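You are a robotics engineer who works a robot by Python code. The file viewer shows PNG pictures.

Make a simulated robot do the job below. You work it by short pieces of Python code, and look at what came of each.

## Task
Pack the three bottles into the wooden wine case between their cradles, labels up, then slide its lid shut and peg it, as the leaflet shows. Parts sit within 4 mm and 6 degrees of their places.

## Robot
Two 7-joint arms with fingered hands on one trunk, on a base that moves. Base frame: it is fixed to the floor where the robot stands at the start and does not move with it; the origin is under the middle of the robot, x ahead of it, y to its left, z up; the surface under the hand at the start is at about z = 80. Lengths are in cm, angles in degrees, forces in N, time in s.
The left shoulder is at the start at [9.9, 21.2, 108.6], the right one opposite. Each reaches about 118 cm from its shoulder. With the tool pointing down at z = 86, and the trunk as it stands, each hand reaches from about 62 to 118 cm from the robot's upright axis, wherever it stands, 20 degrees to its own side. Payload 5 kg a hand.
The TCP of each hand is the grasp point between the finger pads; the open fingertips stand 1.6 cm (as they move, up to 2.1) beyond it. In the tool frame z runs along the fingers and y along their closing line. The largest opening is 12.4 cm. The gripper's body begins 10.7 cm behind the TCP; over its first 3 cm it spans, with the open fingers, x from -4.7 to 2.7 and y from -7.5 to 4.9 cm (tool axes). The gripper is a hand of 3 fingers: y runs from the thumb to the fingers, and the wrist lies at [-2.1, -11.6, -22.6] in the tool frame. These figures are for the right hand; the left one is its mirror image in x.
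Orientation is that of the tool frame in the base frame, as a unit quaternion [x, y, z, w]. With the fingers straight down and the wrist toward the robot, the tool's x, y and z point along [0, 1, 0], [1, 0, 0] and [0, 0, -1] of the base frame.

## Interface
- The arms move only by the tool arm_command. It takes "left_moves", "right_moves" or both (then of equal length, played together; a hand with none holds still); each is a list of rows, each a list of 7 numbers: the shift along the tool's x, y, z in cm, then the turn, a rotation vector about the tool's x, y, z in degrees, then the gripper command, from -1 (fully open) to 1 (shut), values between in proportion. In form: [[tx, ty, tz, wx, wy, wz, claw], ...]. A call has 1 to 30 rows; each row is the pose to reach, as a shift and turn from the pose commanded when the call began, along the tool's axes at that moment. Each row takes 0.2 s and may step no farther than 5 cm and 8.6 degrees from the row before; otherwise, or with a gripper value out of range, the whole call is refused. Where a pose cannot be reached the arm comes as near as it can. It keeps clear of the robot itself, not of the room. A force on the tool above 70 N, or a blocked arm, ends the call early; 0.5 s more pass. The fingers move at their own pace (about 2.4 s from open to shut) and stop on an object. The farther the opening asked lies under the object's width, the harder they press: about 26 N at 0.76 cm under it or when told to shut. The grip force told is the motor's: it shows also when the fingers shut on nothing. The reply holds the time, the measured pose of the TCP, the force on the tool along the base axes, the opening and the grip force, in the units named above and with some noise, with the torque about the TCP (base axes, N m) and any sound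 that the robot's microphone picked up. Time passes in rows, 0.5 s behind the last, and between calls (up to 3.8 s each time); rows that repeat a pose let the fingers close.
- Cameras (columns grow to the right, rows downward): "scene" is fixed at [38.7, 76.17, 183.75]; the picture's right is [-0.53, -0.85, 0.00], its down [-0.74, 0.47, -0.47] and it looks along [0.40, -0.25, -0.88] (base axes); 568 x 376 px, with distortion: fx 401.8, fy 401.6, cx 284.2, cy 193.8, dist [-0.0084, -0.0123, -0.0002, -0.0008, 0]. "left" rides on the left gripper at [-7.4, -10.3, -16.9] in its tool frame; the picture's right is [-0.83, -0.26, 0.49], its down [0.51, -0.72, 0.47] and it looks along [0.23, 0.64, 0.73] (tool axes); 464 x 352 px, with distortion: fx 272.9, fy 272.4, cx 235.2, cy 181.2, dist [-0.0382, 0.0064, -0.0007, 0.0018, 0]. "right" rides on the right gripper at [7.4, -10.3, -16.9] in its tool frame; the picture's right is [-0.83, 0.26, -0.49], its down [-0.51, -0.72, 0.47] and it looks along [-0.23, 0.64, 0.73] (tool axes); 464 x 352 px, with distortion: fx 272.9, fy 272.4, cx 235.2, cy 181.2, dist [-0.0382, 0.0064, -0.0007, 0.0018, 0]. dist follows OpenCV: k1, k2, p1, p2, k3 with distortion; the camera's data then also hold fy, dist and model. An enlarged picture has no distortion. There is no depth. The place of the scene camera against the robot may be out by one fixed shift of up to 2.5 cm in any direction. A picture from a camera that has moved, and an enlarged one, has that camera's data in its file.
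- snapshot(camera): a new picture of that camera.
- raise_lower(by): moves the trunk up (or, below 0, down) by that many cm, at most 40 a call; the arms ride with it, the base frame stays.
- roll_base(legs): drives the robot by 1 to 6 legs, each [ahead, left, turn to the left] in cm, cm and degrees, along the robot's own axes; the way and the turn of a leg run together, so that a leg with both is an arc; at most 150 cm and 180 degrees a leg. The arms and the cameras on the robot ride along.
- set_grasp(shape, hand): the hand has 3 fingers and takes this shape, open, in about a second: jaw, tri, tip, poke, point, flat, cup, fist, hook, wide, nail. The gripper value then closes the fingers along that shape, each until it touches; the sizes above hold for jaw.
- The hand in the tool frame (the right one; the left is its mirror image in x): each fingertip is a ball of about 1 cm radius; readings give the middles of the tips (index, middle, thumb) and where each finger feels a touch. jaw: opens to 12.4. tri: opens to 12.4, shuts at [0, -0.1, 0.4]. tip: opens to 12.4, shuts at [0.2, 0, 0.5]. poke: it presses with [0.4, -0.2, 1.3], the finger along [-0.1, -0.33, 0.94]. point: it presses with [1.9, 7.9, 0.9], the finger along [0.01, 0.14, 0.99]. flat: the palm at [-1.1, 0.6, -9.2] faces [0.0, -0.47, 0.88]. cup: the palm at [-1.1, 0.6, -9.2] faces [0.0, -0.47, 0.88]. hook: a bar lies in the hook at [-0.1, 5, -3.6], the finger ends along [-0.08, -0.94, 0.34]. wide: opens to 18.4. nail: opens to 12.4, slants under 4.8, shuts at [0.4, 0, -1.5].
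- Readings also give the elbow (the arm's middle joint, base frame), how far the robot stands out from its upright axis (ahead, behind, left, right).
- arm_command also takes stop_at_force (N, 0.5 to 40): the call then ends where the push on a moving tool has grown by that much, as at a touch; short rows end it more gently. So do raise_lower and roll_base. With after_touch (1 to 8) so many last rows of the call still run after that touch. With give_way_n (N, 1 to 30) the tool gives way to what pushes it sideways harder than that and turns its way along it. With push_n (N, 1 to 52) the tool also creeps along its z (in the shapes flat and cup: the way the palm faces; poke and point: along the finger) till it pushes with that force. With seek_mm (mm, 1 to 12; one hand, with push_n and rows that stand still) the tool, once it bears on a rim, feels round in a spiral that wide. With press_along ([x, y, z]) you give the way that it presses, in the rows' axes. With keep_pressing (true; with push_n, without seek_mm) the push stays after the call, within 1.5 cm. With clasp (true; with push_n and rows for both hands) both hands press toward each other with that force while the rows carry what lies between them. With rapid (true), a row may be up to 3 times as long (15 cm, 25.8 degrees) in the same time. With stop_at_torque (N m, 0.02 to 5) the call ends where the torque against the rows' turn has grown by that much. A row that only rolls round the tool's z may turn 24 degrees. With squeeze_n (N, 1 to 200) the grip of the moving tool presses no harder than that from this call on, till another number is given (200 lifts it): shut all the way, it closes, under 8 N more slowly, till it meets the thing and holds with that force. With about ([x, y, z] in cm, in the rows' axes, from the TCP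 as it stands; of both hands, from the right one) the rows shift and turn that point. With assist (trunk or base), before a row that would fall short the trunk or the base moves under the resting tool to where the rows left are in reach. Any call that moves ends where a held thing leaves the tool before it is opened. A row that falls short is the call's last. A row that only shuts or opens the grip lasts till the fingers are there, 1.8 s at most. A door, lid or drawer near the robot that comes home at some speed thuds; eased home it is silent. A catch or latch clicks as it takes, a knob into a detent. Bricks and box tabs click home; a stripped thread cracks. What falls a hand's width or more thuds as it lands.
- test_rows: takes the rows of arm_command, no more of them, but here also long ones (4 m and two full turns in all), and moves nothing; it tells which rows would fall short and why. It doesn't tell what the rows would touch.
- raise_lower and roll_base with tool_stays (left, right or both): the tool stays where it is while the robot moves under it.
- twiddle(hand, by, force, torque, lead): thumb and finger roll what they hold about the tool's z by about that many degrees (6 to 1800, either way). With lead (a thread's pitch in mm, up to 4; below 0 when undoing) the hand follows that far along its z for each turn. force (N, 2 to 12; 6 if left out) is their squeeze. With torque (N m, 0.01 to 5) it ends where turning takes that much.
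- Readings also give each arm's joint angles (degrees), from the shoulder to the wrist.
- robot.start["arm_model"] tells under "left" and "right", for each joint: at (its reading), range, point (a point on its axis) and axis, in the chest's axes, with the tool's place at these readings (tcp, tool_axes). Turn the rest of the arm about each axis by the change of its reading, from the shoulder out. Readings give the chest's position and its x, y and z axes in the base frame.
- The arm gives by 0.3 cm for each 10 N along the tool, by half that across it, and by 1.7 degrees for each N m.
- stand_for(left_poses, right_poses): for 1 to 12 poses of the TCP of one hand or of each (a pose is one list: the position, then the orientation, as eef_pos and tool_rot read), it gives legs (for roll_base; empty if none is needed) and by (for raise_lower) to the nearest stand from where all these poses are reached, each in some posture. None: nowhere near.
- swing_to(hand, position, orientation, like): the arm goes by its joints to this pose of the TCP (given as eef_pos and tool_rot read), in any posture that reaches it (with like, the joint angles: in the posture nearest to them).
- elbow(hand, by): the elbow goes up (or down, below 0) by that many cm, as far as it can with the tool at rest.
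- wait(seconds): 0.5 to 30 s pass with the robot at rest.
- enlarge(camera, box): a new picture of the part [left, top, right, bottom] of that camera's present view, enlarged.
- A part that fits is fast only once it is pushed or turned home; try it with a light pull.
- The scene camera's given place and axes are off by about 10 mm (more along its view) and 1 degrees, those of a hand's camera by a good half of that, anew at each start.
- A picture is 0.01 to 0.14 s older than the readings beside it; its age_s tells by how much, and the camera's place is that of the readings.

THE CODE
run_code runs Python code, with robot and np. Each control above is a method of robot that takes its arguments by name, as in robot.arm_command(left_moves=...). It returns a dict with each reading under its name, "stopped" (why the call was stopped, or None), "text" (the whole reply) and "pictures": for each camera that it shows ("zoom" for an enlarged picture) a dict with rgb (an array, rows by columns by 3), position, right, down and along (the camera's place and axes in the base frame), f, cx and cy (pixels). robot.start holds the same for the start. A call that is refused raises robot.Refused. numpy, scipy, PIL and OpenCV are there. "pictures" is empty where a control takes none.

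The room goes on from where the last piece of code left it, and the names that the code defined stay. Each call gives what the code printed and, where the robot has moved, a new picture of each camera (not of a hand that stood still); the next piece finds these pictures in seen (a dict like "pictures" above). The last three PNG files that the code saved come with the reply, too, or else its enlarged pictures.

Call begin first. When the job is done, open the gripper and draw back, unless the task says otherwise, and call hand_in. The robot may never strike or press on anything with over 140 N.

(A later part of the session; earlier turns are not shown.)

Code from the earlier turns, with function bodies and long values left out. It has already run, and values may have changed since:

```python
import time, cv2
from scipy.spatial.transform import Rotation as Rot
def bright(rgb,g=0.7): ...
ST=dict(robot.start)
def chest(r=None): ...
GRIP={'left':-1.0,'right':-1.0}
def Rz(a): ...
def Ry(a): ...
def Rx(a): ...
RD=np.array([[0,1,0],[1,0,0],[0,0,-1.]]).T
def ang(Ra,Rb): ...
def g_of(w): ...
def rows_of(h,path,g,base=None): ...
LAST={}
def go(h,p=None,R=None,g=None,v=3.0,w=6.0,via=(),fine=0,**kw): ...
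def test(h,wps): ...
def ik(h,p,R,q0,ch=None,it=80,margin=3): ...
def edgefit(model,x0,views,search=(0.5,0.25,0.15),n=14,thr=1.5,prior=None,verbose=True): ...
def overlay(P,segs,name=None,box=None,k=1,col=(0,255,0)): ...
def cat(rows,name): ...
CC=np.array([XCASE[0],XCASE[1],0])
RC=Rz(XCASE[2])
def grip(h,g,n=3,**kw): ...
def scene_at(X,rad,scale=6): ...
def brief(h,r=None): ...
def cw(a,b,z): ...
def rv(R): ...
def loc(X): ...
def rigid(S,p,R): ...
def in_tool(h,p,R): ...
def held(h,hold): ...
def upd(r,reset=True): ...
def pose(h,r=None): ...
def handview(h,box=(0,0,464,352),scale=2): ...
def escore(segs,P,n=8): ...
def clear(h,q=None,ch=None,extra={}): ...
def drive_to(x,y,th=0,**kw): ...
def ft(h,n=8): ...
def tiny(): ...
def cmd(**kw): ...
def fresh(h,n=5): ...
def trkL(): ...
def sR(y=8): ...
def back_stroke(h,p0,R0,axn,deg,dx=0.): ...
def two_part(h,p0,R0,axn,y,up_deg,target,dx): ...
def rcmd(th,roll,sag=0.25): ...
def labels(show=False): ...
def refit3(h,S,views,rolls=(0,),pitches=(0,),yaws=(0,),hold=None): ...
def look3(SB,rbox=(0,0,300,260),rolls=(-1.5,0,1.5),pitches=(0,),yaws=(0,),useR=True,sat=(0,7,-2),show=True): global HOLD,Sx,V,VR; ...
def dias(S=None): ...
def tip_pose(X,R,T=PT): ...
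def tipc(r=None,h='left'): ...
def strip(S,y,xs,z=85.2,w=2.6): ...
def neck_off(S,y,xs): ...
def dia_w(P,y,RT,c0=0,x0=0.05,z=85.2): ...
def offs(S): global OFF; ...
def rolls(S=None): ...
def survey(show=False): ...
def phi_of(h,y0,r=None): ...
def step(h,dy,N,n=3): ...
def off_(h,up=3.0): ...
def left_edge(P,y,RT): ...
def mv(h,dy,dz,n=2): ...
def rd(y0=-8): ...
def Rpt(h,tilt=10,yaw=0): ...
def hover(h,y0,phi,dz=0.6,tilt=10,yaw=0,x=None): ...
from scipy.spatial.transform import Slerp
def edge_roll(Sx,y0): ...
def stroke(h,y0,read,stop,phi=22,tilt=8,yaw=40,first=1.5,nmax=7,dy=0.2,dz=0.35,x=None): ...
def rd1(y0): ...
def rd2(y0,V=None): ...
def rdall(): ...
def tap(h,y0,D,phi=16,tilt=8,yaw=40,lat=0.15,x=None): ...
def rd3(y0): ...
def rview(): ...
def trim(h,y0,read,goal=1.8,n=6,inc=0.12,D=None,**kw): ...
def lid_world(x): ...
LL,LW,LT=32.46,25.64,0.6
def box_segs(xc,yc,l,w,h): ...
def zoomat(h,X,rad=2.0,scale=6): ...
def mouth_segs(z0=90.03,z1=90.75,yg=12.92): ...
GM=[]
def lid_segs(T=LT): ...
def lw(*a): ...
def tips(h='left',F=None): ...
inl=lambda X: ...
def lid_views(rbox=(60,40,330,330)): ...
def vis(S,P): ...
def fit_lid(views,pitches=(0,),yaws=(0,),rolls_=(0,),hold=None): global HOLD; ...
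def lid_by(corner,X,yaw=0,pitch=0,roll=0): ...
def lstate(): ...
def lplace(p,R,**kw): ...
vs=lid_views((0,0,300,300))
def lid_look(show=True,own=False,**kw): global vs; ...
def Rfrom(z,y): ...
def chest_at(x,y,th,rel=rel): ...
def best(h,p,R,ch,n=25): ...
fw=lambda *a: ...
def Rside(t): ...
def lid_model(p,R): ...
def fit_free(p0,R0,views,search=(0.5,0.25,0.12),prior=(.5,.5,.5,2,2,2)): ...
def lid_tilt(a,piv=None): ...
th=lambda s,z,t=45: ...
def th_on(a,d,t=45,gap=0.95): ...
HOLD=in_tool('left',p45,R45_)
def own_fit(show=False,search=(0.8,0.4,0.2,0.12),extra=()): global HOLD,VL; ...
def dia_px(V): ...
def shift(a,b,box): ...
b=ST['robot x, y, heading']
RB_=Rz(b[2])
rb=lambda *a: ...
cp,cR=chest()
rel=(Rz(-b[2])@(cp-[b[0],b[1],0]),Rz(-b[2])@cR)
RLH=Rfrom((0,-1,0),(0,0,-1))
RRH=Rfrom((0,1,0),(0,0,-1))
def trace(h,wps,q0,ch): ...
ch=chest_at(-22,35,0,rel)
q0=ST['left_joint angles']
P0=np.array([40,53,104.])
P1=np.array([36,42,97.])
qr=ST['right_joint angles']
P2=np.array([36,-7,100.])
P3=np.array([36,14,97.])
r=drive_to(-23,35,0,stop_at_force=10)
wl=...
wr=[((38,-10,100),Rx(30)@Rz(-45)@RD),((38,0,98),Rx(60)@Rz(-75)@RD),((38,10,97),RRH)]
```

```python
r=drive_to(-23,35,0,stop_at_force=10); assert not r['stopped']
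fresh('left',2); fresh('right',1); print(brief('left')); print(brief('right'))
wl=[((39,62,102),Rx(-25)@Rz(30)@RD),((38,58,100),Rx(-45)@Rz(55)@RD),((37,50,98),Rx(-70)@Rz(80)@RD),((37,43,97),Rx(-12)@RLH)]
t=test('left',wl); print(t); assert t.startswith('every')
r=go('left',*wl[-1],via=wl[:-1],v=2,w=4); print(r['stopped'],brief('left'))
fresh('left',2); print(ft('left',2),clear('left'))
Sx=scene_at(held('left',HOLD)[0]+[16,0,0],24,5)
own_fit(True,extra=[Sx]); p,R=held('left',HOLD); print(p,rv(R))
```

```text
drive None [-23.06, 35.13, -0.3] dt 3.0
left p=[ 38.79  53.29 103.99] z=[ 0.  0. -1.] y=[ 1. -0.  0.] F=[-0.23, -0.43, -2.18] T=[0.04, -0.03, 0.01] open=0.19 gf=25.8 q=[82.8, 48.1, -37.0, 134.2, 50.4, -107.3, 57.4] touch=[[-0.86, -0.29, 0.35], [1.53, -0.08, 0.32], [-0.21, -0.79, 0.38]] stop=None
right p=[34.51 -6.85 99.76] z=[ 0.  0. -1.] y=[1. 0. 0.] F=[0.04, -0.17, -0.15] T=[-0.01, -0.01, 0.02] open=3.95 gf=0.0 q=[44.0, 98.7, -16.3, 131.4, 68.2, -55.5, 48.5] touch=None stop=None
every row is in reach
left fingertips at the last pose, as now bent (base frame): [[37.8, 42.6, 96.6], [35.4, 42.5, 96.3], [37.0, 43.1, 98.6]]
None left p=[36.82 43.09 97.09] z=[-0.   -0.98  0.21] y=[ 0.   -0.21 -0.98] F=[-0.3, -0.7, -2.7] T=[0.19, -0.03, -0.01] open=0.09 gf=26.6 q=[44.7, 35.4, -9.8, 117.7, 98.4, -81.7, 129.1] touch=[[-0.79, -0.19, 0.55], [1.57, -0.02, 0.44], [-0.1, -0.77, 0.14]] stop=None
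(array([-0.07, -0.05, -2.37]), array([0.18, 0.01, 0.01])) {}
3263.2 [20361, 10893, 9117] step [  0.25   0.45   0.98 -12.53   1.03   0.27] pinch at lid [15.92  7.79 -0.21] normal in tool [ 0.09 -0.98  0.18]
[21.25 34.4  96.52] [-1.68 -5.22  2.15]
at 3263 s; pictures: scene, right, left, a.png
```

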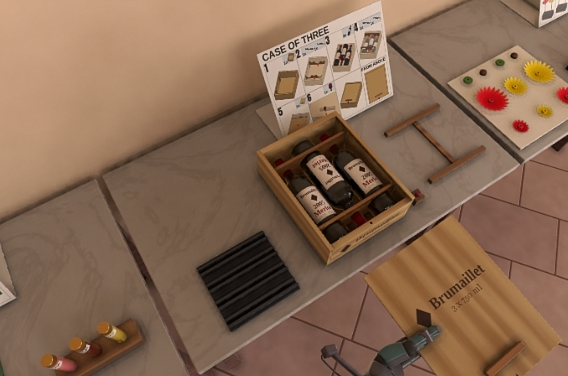

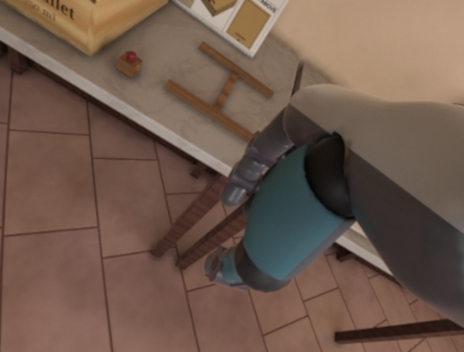

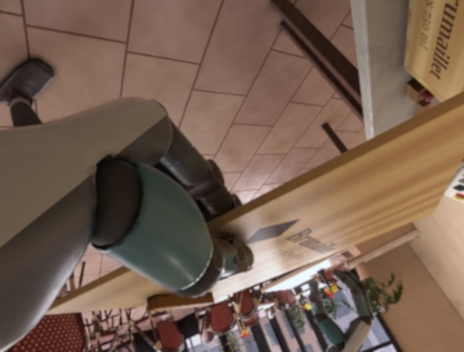

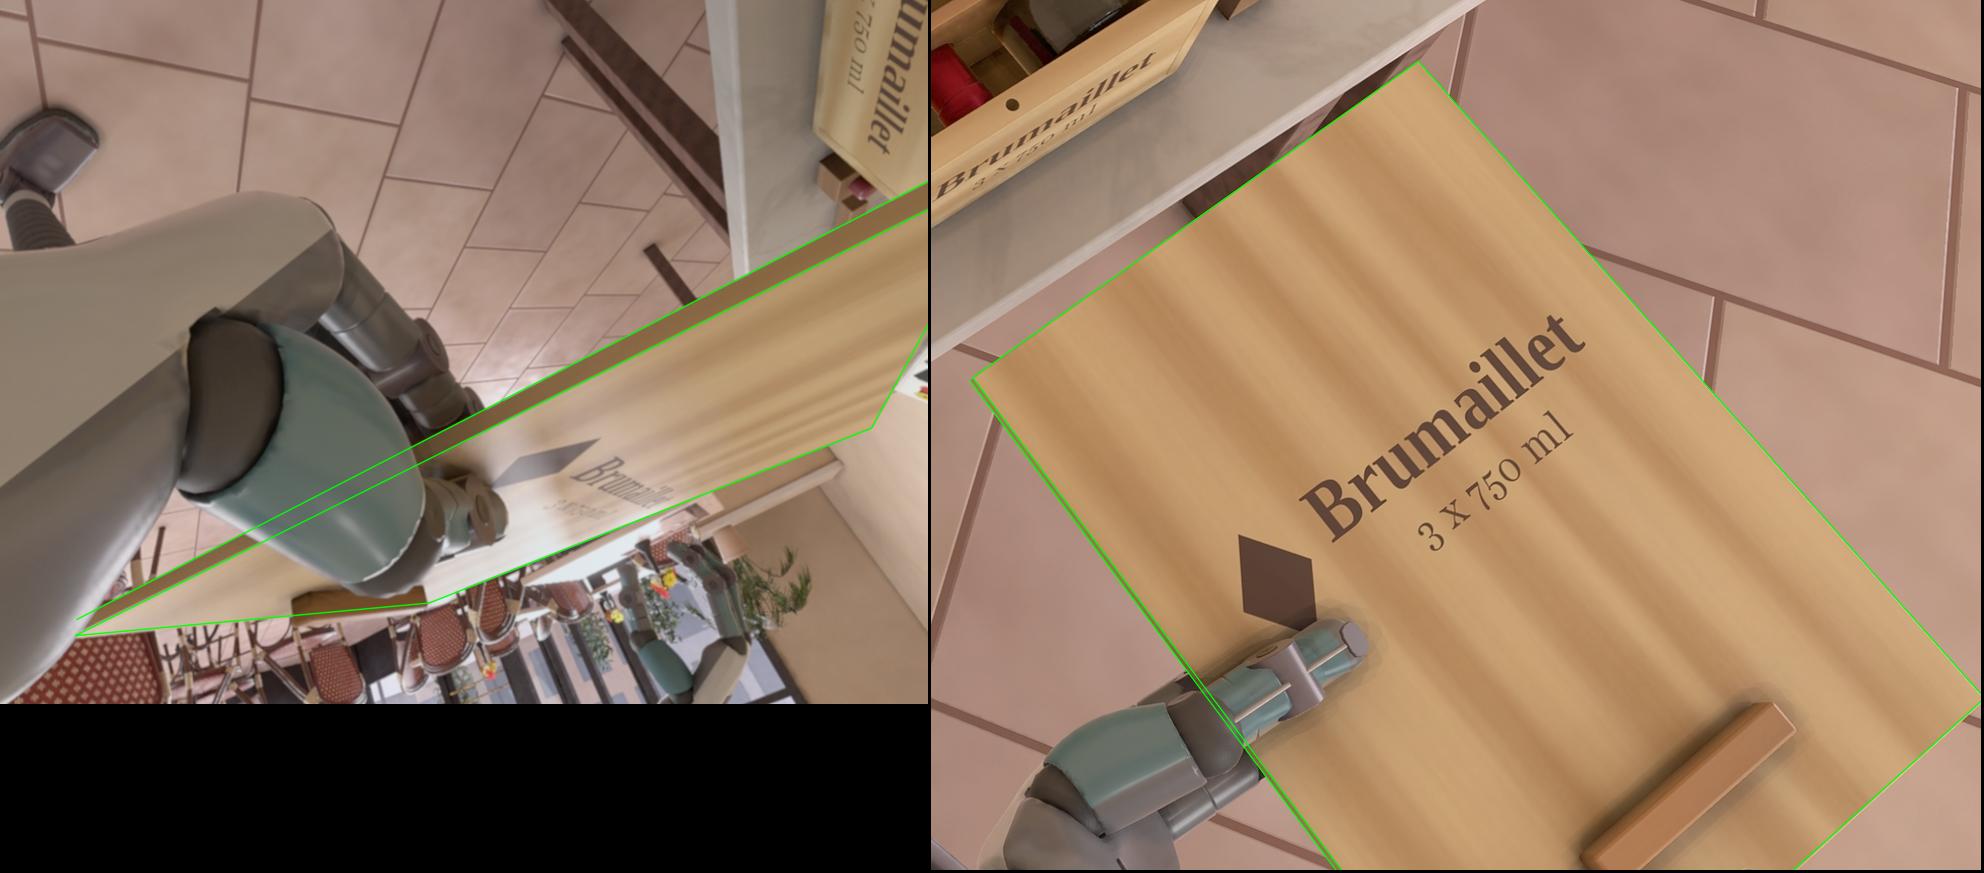

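```python
pL,RL_=lid_by(0,(-24,0,93.0))
r=lplace(pL,RL_,v=1,w=1.5); assert not r['stopped']; print(brief('left'),clear('left'))
PRG=pL+RL_@[16,-12.82+5-0.4,-0.3]; RRG=RC@RRH
fresh('right',1)
wr=[((38,-12,100),Rx(30)@Rz(-45)@RD),((39,-2,98),Rx(60)@Rz(-75)@RD),(PRG+RC@[0,-13,0],RRG)]
t=test('right',wr+[(PRG,RRG)]); print(t); assert t.startswith('every')
r=go('right',*wr[-1],via=wr[:-1],g=g_of(5),v=3,w=6,fine=1); print(r['stopped'],brief('right'),clear('right'))
fresh('right',2); fresh('left',3)
Sx=scene_at(held('left',HOLD)[0]+[16,0,0],24,5); VR=handview('right',(0,0,464,352),2)
p,R=fit_lid([Sx,VR],pitches=(-1,0,1),yaws=(-1,0,1),rolls_=(-2,0,2)); print(lstate())
cat([[overlay(v,vis(lid_model(p,R),v)) for v in(Sx,VR)]],'a.png')
```

```text
left p=[40.28 42.81 92.9 ] z=[-0.01 -0.98  0.18] y=[-0.09 -0.18 -0.98] F=[-0.4, -0.4, -2.5] T=[0.19, 0.0, 0.02] open=0.1 gf=26.4 q=[48.6, 34.2, -14.2, 109.5, 98.2, -84.5, 128.4] touch=[[-0.57, -0.15, 0.57], [1.57, -0.02, 0.42], [0.03, -0.77, 0.2]] stop=None {}
every row is in reach
right fingertips at the last pose, as now bent (base frame): [[41.4, 27.1, 90.4], [39.0, 27.1, 90.4], [40.5, 27.0, 96.4]]
None right p=[40.86 13.59 93.26] z=[-0.02  1.    0.  ] y=[-0.  0. -1.] F=[-1.0, -0.7, -0.5] T=[-0.02, -0.01, 0.01] open=4.82 gf=0.0 q=[52.1, 54.1, -19.1, 106.0, 107.7, -81.1, 116.5] touch=None stop=None {}
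[16148, 16148, 16148, 16147, 16143] [0.09 0.07 0.04 2.12 0.86 0.3 ]
farL=[-23.9   12.99  92.96] farR=[-23.75 -12.62  91.82] near=[-56.28  -0.03  92.92] rot=[2.54 0.93 0.36] F=[0.17, -0.02, -2.67] T=[0.16, -0.03, -0.02]
at 3275 s; pictures: scene, right, left, a.png
```

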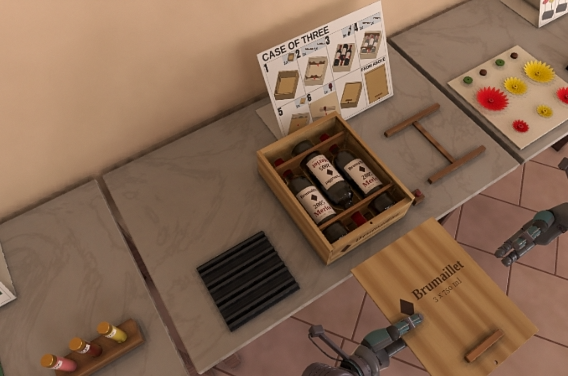

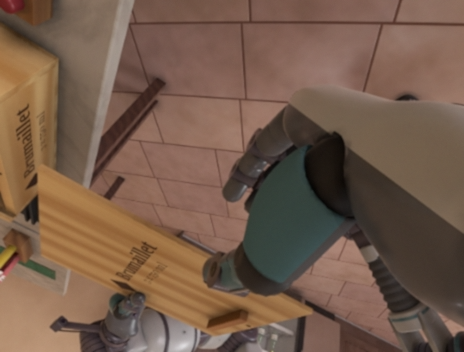

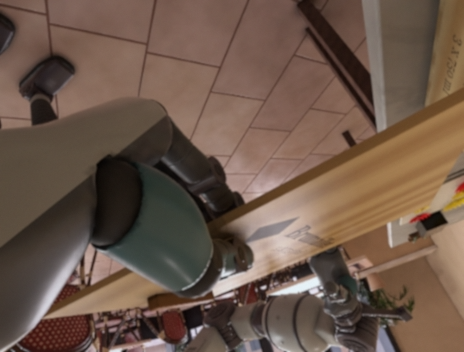

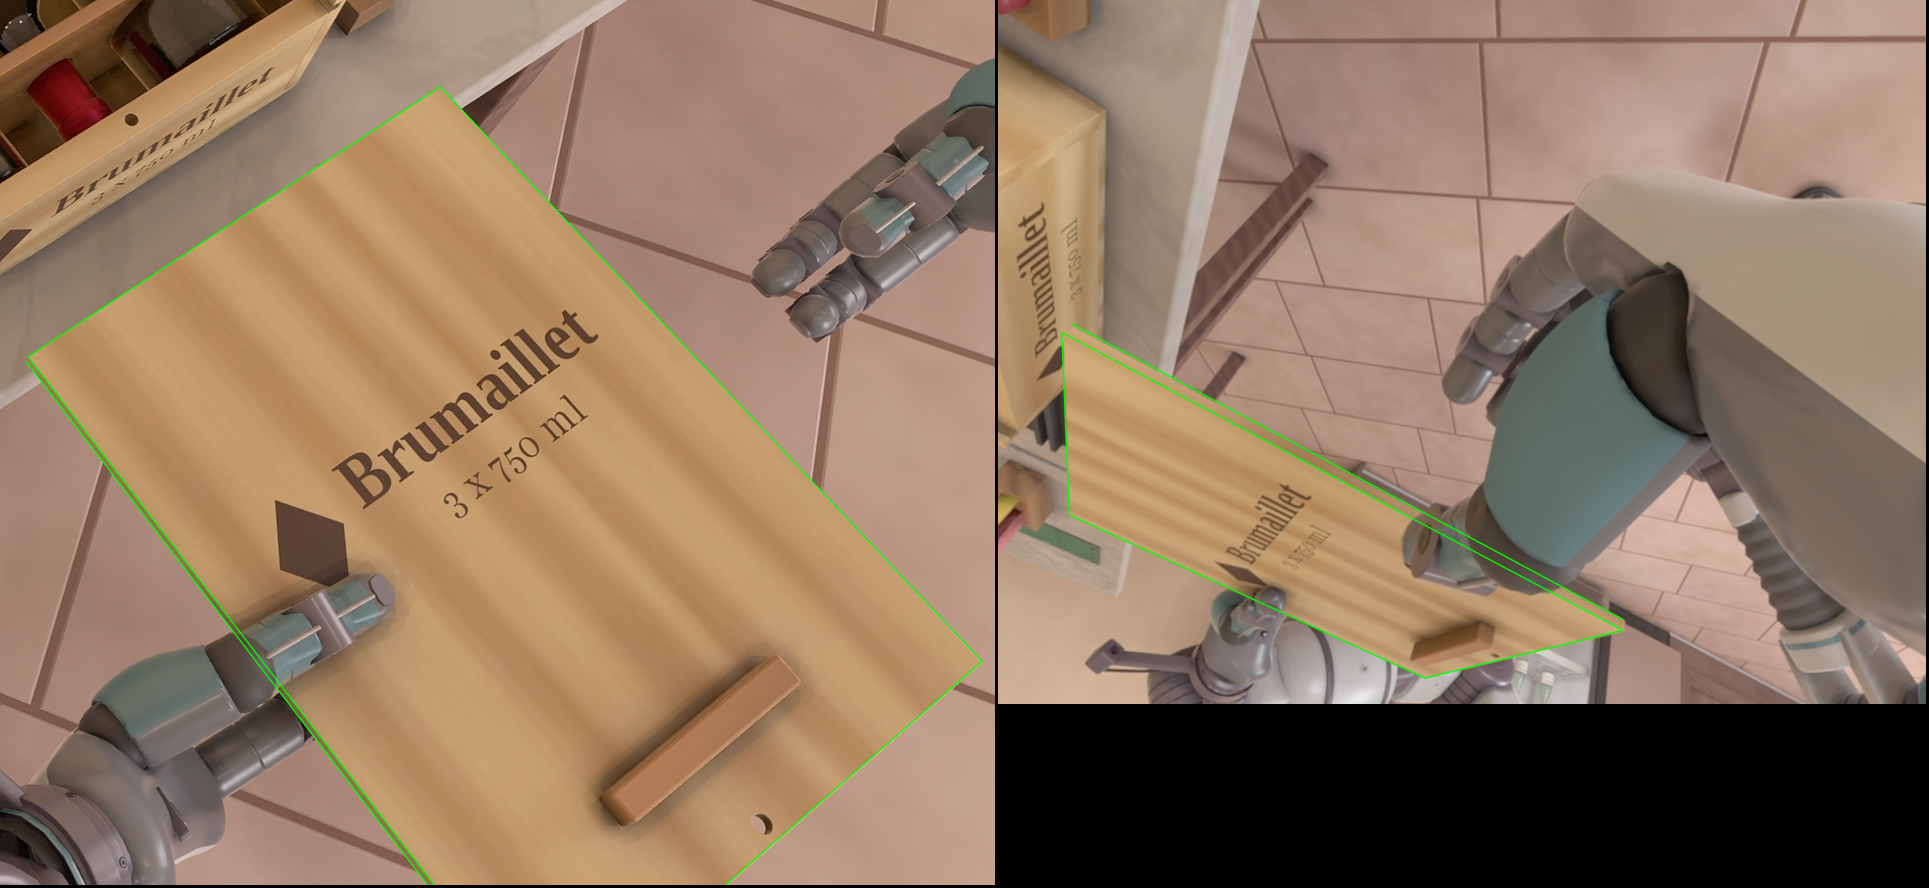

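```python
RRG=RC@Ry(4.5)@RRH
PRG=pL+RL_@[16,-12.82+5-0.4,-0.3-0.4-0.35]
r=go('right',PRG,RRG,v=1.2,w=2,stop_at_force=4,fine=1); assert not r['stopped']; print(brief('right'))
r=grip('right',g_of(2.0),4,squeeze_n=200); r=grip('right',1,6); print(brief('right'),ST['right_fingertips'])
fresh('left',2); print(ft('left',2),ft('right',2))
p,R=pose('left'); piv=p+R@[0,-0.35,0.35]; Q=RC@Rx(9)@RC.T
r=go('left',piv+Q@(p-piv),Q@R,v=0.5,w=1.5); print(brief('left'))
fresh('left',3); fresh('right',3); print(ft('left',2),ft('right',2))
Sx=scene_at(pL+[16,0,0],24,5); VR=handview('right',(0,0,464,352),2); VL=handview('left',(0,0,464,352),2)
HOLD=in_tool('left',pL+[0,0,-0.3],RL_@Rx(1))
p,R=fit_lid([Sx,VR,VL],pitches=(-1,0,1),yaws=(-.5,.5),rolls_=(-1,0,1)); print(lstate())
cat([[overlay(v,vis(lid_model(p,R),v)) for v in(VL,VR)],[overlay(Sx,vis(lid_model(p,R),Sx))]],'a.png')
```

```text
right p=[40.63 26.58 92.5 ] z=[-0.02  1.   -0.  ] y=[-0.08 -0.   -1.  ] F=[0.1, 0.6, 0.2] T=[-0.01, -0.02, -0.01] open=4.82 gf=0.1 q=[58.5, 45.1, -28.6, 110.6, 99.2, -78.7, 131.4] touch=None stop=None
right p=[40.64 26.58 92.46] z=[-0.02  1.   -0.  ] y=[-0.09 -0.01 -1.  ] F=[0.17, 0.34, 0.0] T=[-0.01, -0.03, -0.1] open=0.18 gf=26.2 q=[58.6, 45.1, -28.6, 110.6, 99.1, -78.6, 131.6] touch=[[0.54, 0.13, 0.46], [-1.54, 0.26, 0.39], [-0.11, -0.51, 0.32]] stop=None [[0.42, 0.82, 0.51], [-1.43, 0.95, 0.44], [-0.21, -1.16, 0.26]]
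(array([-0.3 , -0.24, -2.15]), array([0.18, 0.  , 0.02])) (array([ 0.09, -0.05,  0.05]), array([-0.03, -0.01, -0.03]))
left p=[40.27 42.8  93.  ] z=[-0.   -1.    0.03] y=[-0.1  -0.03 -0.99] F=[-0.9, -0.2, -1.4] T=[0.08, 0.01, -0.11] open=0.23 gf=25.9 q=[52.4, 36.7, -17.4, 111.7, 93.8, -87.1, 134.0] touch=[[-0.99, -0.08, 0.49], [1.46, -0.01, 0.38], [-0.17, -0.67, 0.16]] stop=None
(array([-0.3 , -1.84, -1.61]), array([0.06, 0.06, 0.04])) (array([-0.46,  1.71, -0.17]), array([-0.04, -0.07,  0.01]))
[24894, 23496, 17281, 17189, 16783] [-0.37  0.31  0.2   1.85  1.17 -1.16]
farL=[-24.12  12.56  92.95] farR=[-24.66 -13.04  91.67] near=[-56.84   0.41  92.96] rot=[ 2.87  1.12 -1.17] F=[0.06, -1.55, -1.91] T=[0.04, 0.05, 0.0]
at 3297 s; pictures: scene, right, left, a.png
```

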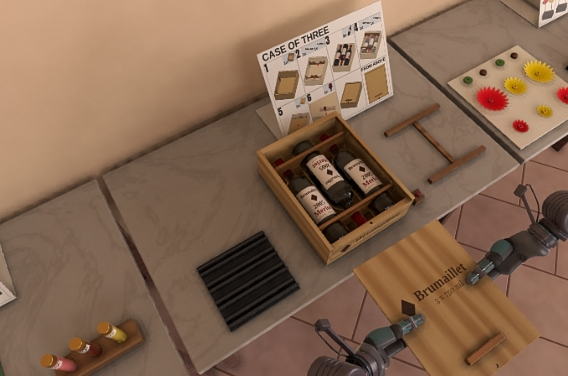

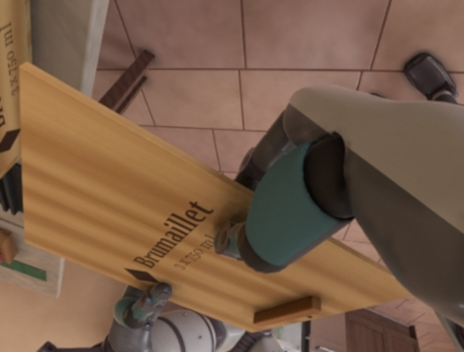

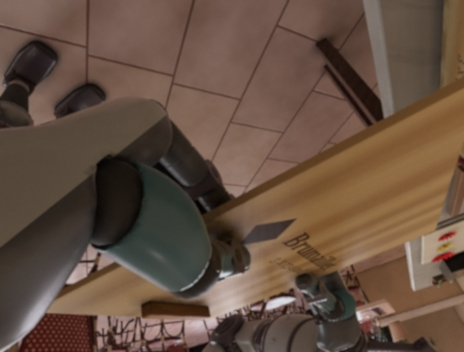

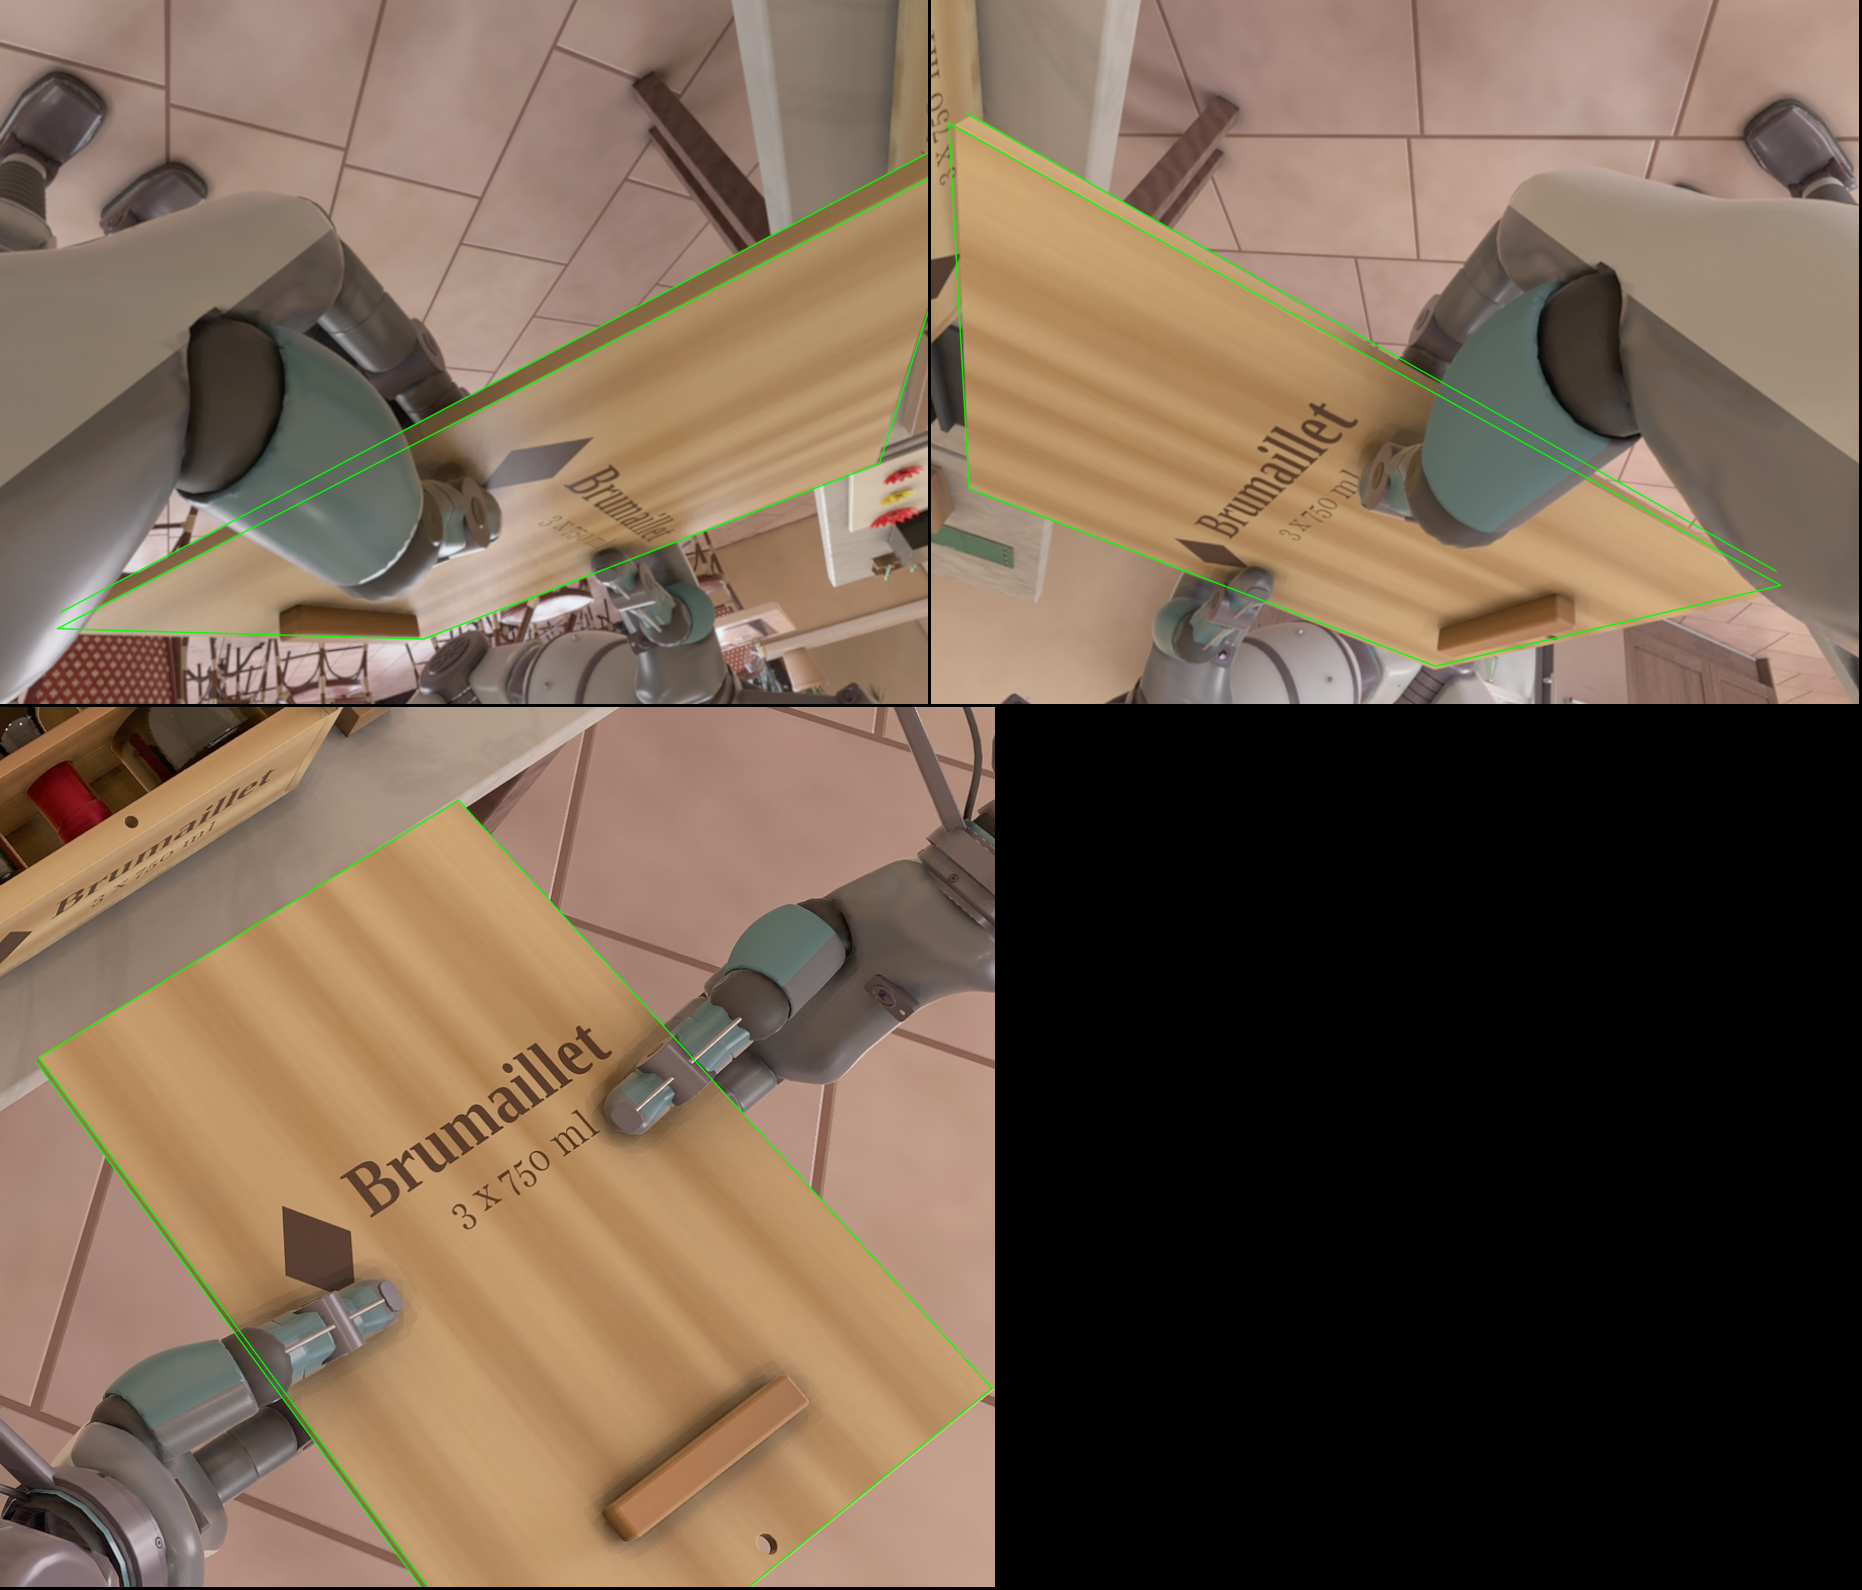

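```python
LP=(p,R)
def both(pT,RT,v=1.0,w=1.0,**kw):
    global LP,HOLD
    p0,R0=LP; n=int(max(2,np.ceil(max(np.linalg.norm(pT+RT@[16,0,0]-p0-R0@[16,0,0])/v,ang(RT,R0)/w)))); assert n<=28,n
    sl=Slerp([0,1],Rot.from_matrix([R0,RT])); H={h:pose(h) for h in('left','right')}; mv_={}
    us=list(np.linspace(0,1,n+1)[1:])+[1,1]
    for h,(ph,Rh) in H.items():
        path=[]
        for u in us:
            Ru=sl(u).as_matrix(); pu=p0*(1-u)+pT*u; Q=Ru@R0.T; path.append((pu+Q@(ph-p0),Q@Rh))
        mv_[h+'_moves']=rows_of(h,path,GRIP[h])
    hold=in_tool('left',*LP); r=cmd(**mv_,**kw)
    LP=held('left',hold) if r['stopped'] else (pT,RT); HOLD=in_tool('left',*LP)
    if r['stopped']: print('STOPPED',r['stopped'])
    return r
def l2state():
    p,R=LP; c=[loc(p+R@[LL,s*LW/2,-LT]) for s in(1,-1)]; r=LAST['r']
    F=[np.array(r.get(h+'_mean force',ST[h+'_force'])) for h in('left','right')]
    return f"farL={c[0]} farR={c[1]} near={loc(p+R@[0,0,-LT])} rot={rv(RC.T@R)} FL={F[0]} FR={F[1]} TL={ST['left_ft_torque']} TR={ST['right_ft_torque']} t={ST['time_s']}"
def look2(show=True,pitches=(-.7,0,.7),rolls_=(0,),yaws=(0,)):
    global LP,HOLD,vs
    fresh('left',2); fresh('right',2); HOLD=in_tool('left',*LP)
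    vs=[scene_at(LP[0]+LP[1]@[18,0,0],24,6),handview('left',(0,0,464,352),2),handview('right',(0,0,464,352),2)]
    LP=fit_lid(vs,pitches=pitches,rolls_=rolls_,yaws=yaws); print(l2state())
    if show:
        M=rigid(mouth_segs(),CC,RC); Z=[scene_at(cw(-17,s*12.7,90.4),3.5,6) for s in(1,-1)]
        Hh=[handview('left',(364,20,464,180),5),handview('right',(0,20,100,180),5)]
        cat([[cv2.resize(bright(z['rgb']),None,fx=2.5,fy=2.5,interpolation=cv2.INTER_CUBIC) for z in Z]+[overlay(z,vis(lid_model(*LP),z)+M,k=2.5) for z in Z],[overlay(z,vis(lid_model(*LP),z)+M) for z in Hh]],'a.png')
    else: tiny()
r=both(*lid_by(1,(-21,11.6,92.2),yaw=-3.0),v=0.6,w=0.6); assert not r['stopped']
r=both(*lid_by(1,(-16.2,11.6,92.0),yaw=-3.0),v=0.6,w=0.6); assert not r['stopped']
look2(rolls_=(-.7,.7),yaws=(-.5,.5))
```

```text
[28792, 27058, 26283, 23449, 23288] [ 0.24  0.28  0.43 -0.76  2.18 -0.88]
farL=[-15.83  11.4   91.14] farR=[-17.56 -14.18  91.52] near=[-49.06   0.81  92.54] rot=[-0.78  2.17 -3.88] FL=[-0.51  1.26 -1.32] FR=[ 0.59 -1.27  0.28] TL=[0.0, 0.01, -0.03] TR=[-0.04, -0.06, -0.05] t=3303.2
at 3303 s; pictures: scene, right, left, a.png
```

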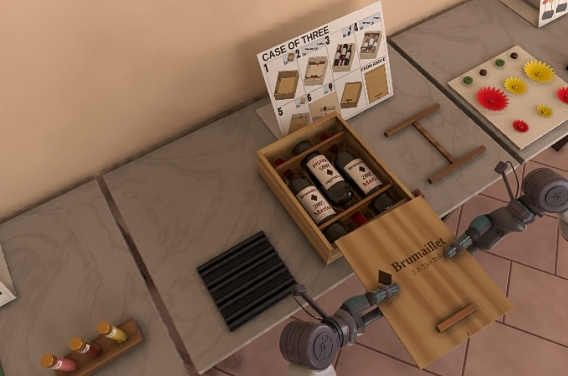

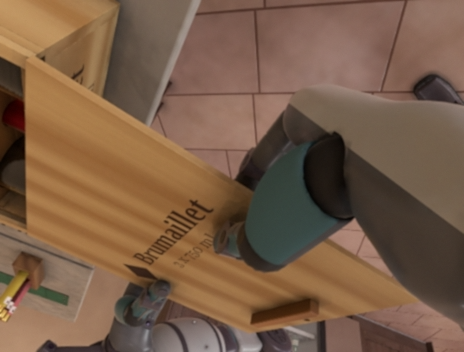

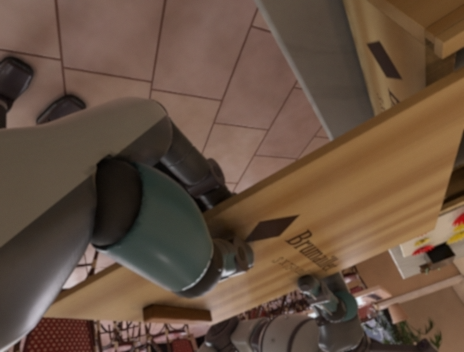

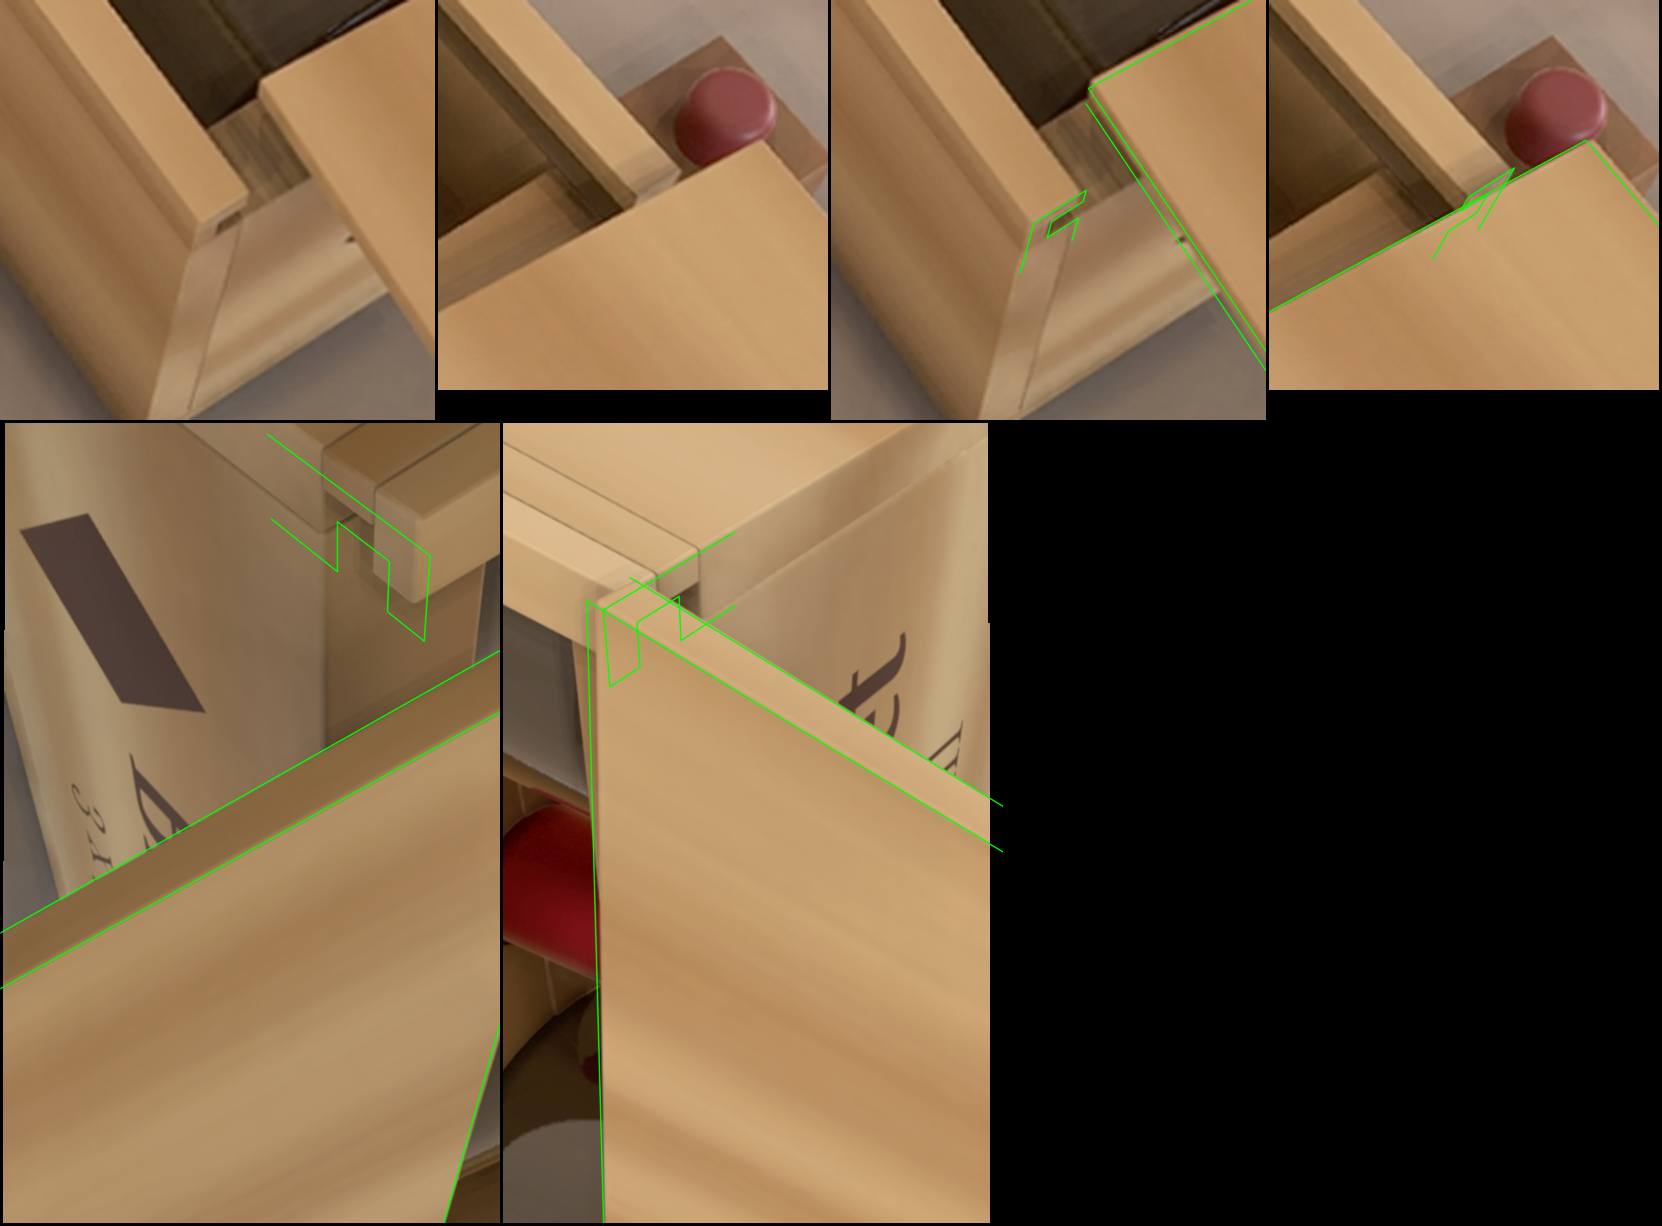

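```python
def mouth_side(s,z0,z1,yg,yi=12.3,yo=13.33,xf=-17.06,zt=91.25,long=True):
    pts=[(yi,88),(yi,z0),(yg,z0),(yg,z1),(yi,z1),(yi,zt),(yo,zt),(yo,88)]
    S=[((xf,s*a[0],a[1]),(xf,s*b[0],b[1])) for a,b in zip(pts[:-1],pts[1:])]
    S+=[((xf,s*yo,zt),(xf+3,s*yo,zt)),((xf,s*yi,zt),(xf+3,s*yi,zt)),((xf,s*yo,z0),(xf,s*yg,z0)),((xf,s*yo,z1),(xf,s*yg,z1))]
    if long: S+=[((xf,s*yi,z0),(xf,s*9,z0))]
    return np.array(S,float)
for g,s in zip(GM,(-1,1)):
    x=edgefit(lambda x:rigid(mouth_side(s,*x[3:8]),CC+RC@x[:3],RC),[0,0,-0.2,89.97,90.67,12.9,12.3,13.33],[g],search=(0.12,0.08,0.05),n=10,prior=[.05,1,1,1,1,1,1,.001])
def mouth_align(V,s,x0=None):
    M=mouth_side(s,89.98,90.68,12.92,long=False); M=np.r_[M,[((-17.06,s*13.33,z),(-14,s*13.33,z)) for z in(89.98,90.68)]]
    c=[]
    for dy in((-.6,-.3,0,.3,.6) if x0 is None else (x0[1],)):
      for dx in((-.3,0,.3) if x0 is None else (x0[0],)):
        x=edgefit(lambda x:rigid(M,CC+RC@x,RC),[dx,dy,0 if x0 is None else x0[2]],[V],search=(0.15,0.08,0.05),n=10,prior=[.3,.3,.05],verbose=False)
        c.append((escore(rigid(M,CC+RC@x,RC),V),x))
    c.sort(key=lambda t:-t[0]); return c[0][1],[int(t[0]) for t in c[:4]],M
Hh=[handview('left',(364,0,464,160),5),handview('right',(0,0,100,160),5)]; ims=[]; DM={}
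for V,s in zip(Hh,(1,-1)):
    x,sc,M=mouth_align(V,s); DM[s]=x; print(x,sc); ims.append(overlay(V,rigid(M,CC+RC@x,RC)))
cat([ims],'a.png')
```

```text
n 113 med 0.34 x [ 0.   -0.07 -0.14 89.96 90.69 12.91 12.35 13.33]
n 114 med 0.33 x [ 0.   -0.02 -0.2  89.94 90.69 12.9  12.36 13.33]
[ 0.04  0.27 -0.2 ] [4363, 3240, 2221, 2184]
[-0.2  -0.31  0.  ] [4113, 4109, 2699, 2534]
at 3303 s; pictures: a.png
```

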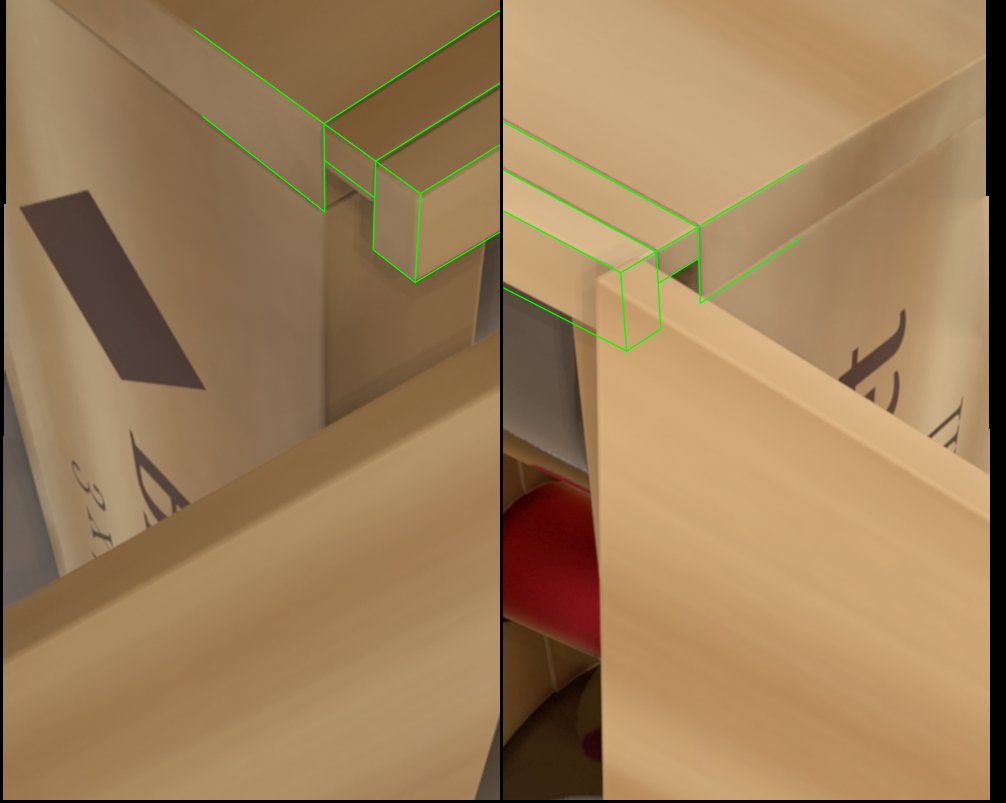

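```python
def mouth_align(V,s,x0):
    M=mouth_side(s,89.95,90.69,12.91,yi=12.35,long=False); M=np.r_[M,[((-17.06,s*13.33,z),(-14,s*13.33,z)) for z in(89.95,90.69)]]
    c=[]
    for dy in(-.2,0,.2):
      for dx in(-.15,0,.15):
        x=edgefit(lambda x:rigid(M,CC+RC@x,RC),x0+[dx,dy,0],[V],search=(0.12,0.08,0.05),n=10,prior=[.3,.3,.02],verbose=False)
        c.append((escore(rigid(M,CC+RC@x,RC),V),x))
    c.sort(key=lambda t:-t[0]); return c[0][1],M
def look2(show=True,pitches=(-.7,0,.7),rolls_=(0,),yaws=(0,)):
    global LP,HOLD,vs
    fresh('left',1); fresh('right',1); HOLD=in_tool('left',*LP)
    Hh=[handview('left',(314,0,464,200),4.5),handview('right',(0,0,150,200),4.5)]; Ms=[]
    for V,s in zip(Hh,(1,-1)):
        x,M=mouth_align(V,s,DM[s]); DM[s]=x; V['position']=V['position']-RC@x; Ms.append(rigid(M,CC,RC))
    vs=[scene_at(LP[0]+LP[1]@[18,0,0],24,6)]+Hh
    LP=fit_lid(vs,pitches=pitches,rolls_=rolls_,yaws=yaws); print(DM); print(l2state())
    if show:
        Z=[scene_at(cw(-17,s*12.7,90.4),3.5,6) for s in(1,-1)]
        cat([[cv2.resize(bright(z['rgb']),None,fx=2.5,fy=2.5,interpolation=cv2.INTER_CUBIC) for z in Z]+[overlay(z,vis(lid_model(*LP),z)+M,k=2.5) for z,M in zip(Z,Ms)],[overlay(z,vis(lid_model(*LP),z)+M) for z,M in zip(Hh,Ms)]],'a.png')
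    else: tiny()
look2(False,rolls_=(-.5,0,.5))
r=both(*lid_by(1,(-16.2,11.7,91.0),yaw=-3.0),v=0.3,w=0.3,stop_at_force=4); assert not r['stopped']
look2(rolls_=(-.5,0,.5),pitches=(-1,0,1))
```

```text
[26987, 26982, 26976, 24192, 23908] [-0.06  0.09  0.17  0.15 -0.62 -0.17]
{1: array([ 0.04,  0.14, -0.2 ]), -1: array([ 0.04,  0.03, -0.32])}
farL=[-15.84  11.4   91.67] farR=[-17.65 -14.18  91.97] near=[-49.11   0.91  92.68] rot=[-0.61  1.56 -4.05] FL=[-0.26  1.39 -1.17] FR=[ 0.12 -1.64 -0.05] TL=[0.03, 0.03, -0.08] TR=[-0.04, -0.07, -0.06] t=3304.2
[26466, 20230, 19951, 19177, 18479] [-0.08 -0.38  0.27  0.26  1.13  1.92]
{1: array([ 0.13,  0.05, -0.19]), -1: array([ 0.17,  0.26, -0.57])}
farL=[-16.7   12.33  90.74] farR=[-17.19 -13.31  90.64] near=[-49.39   0.12  91.33] rot=[ 0.25  1.13 -1.08] FL=[ 0.95  0.19 -1.37] FR=[-0.4  -0.38  0.29] TL=[0.07, -0.03, 0.06] TR=[0.0, 0.01, 0.04] t=3307.3
at 3307 s; pictures: scene, right, left, a.png
```

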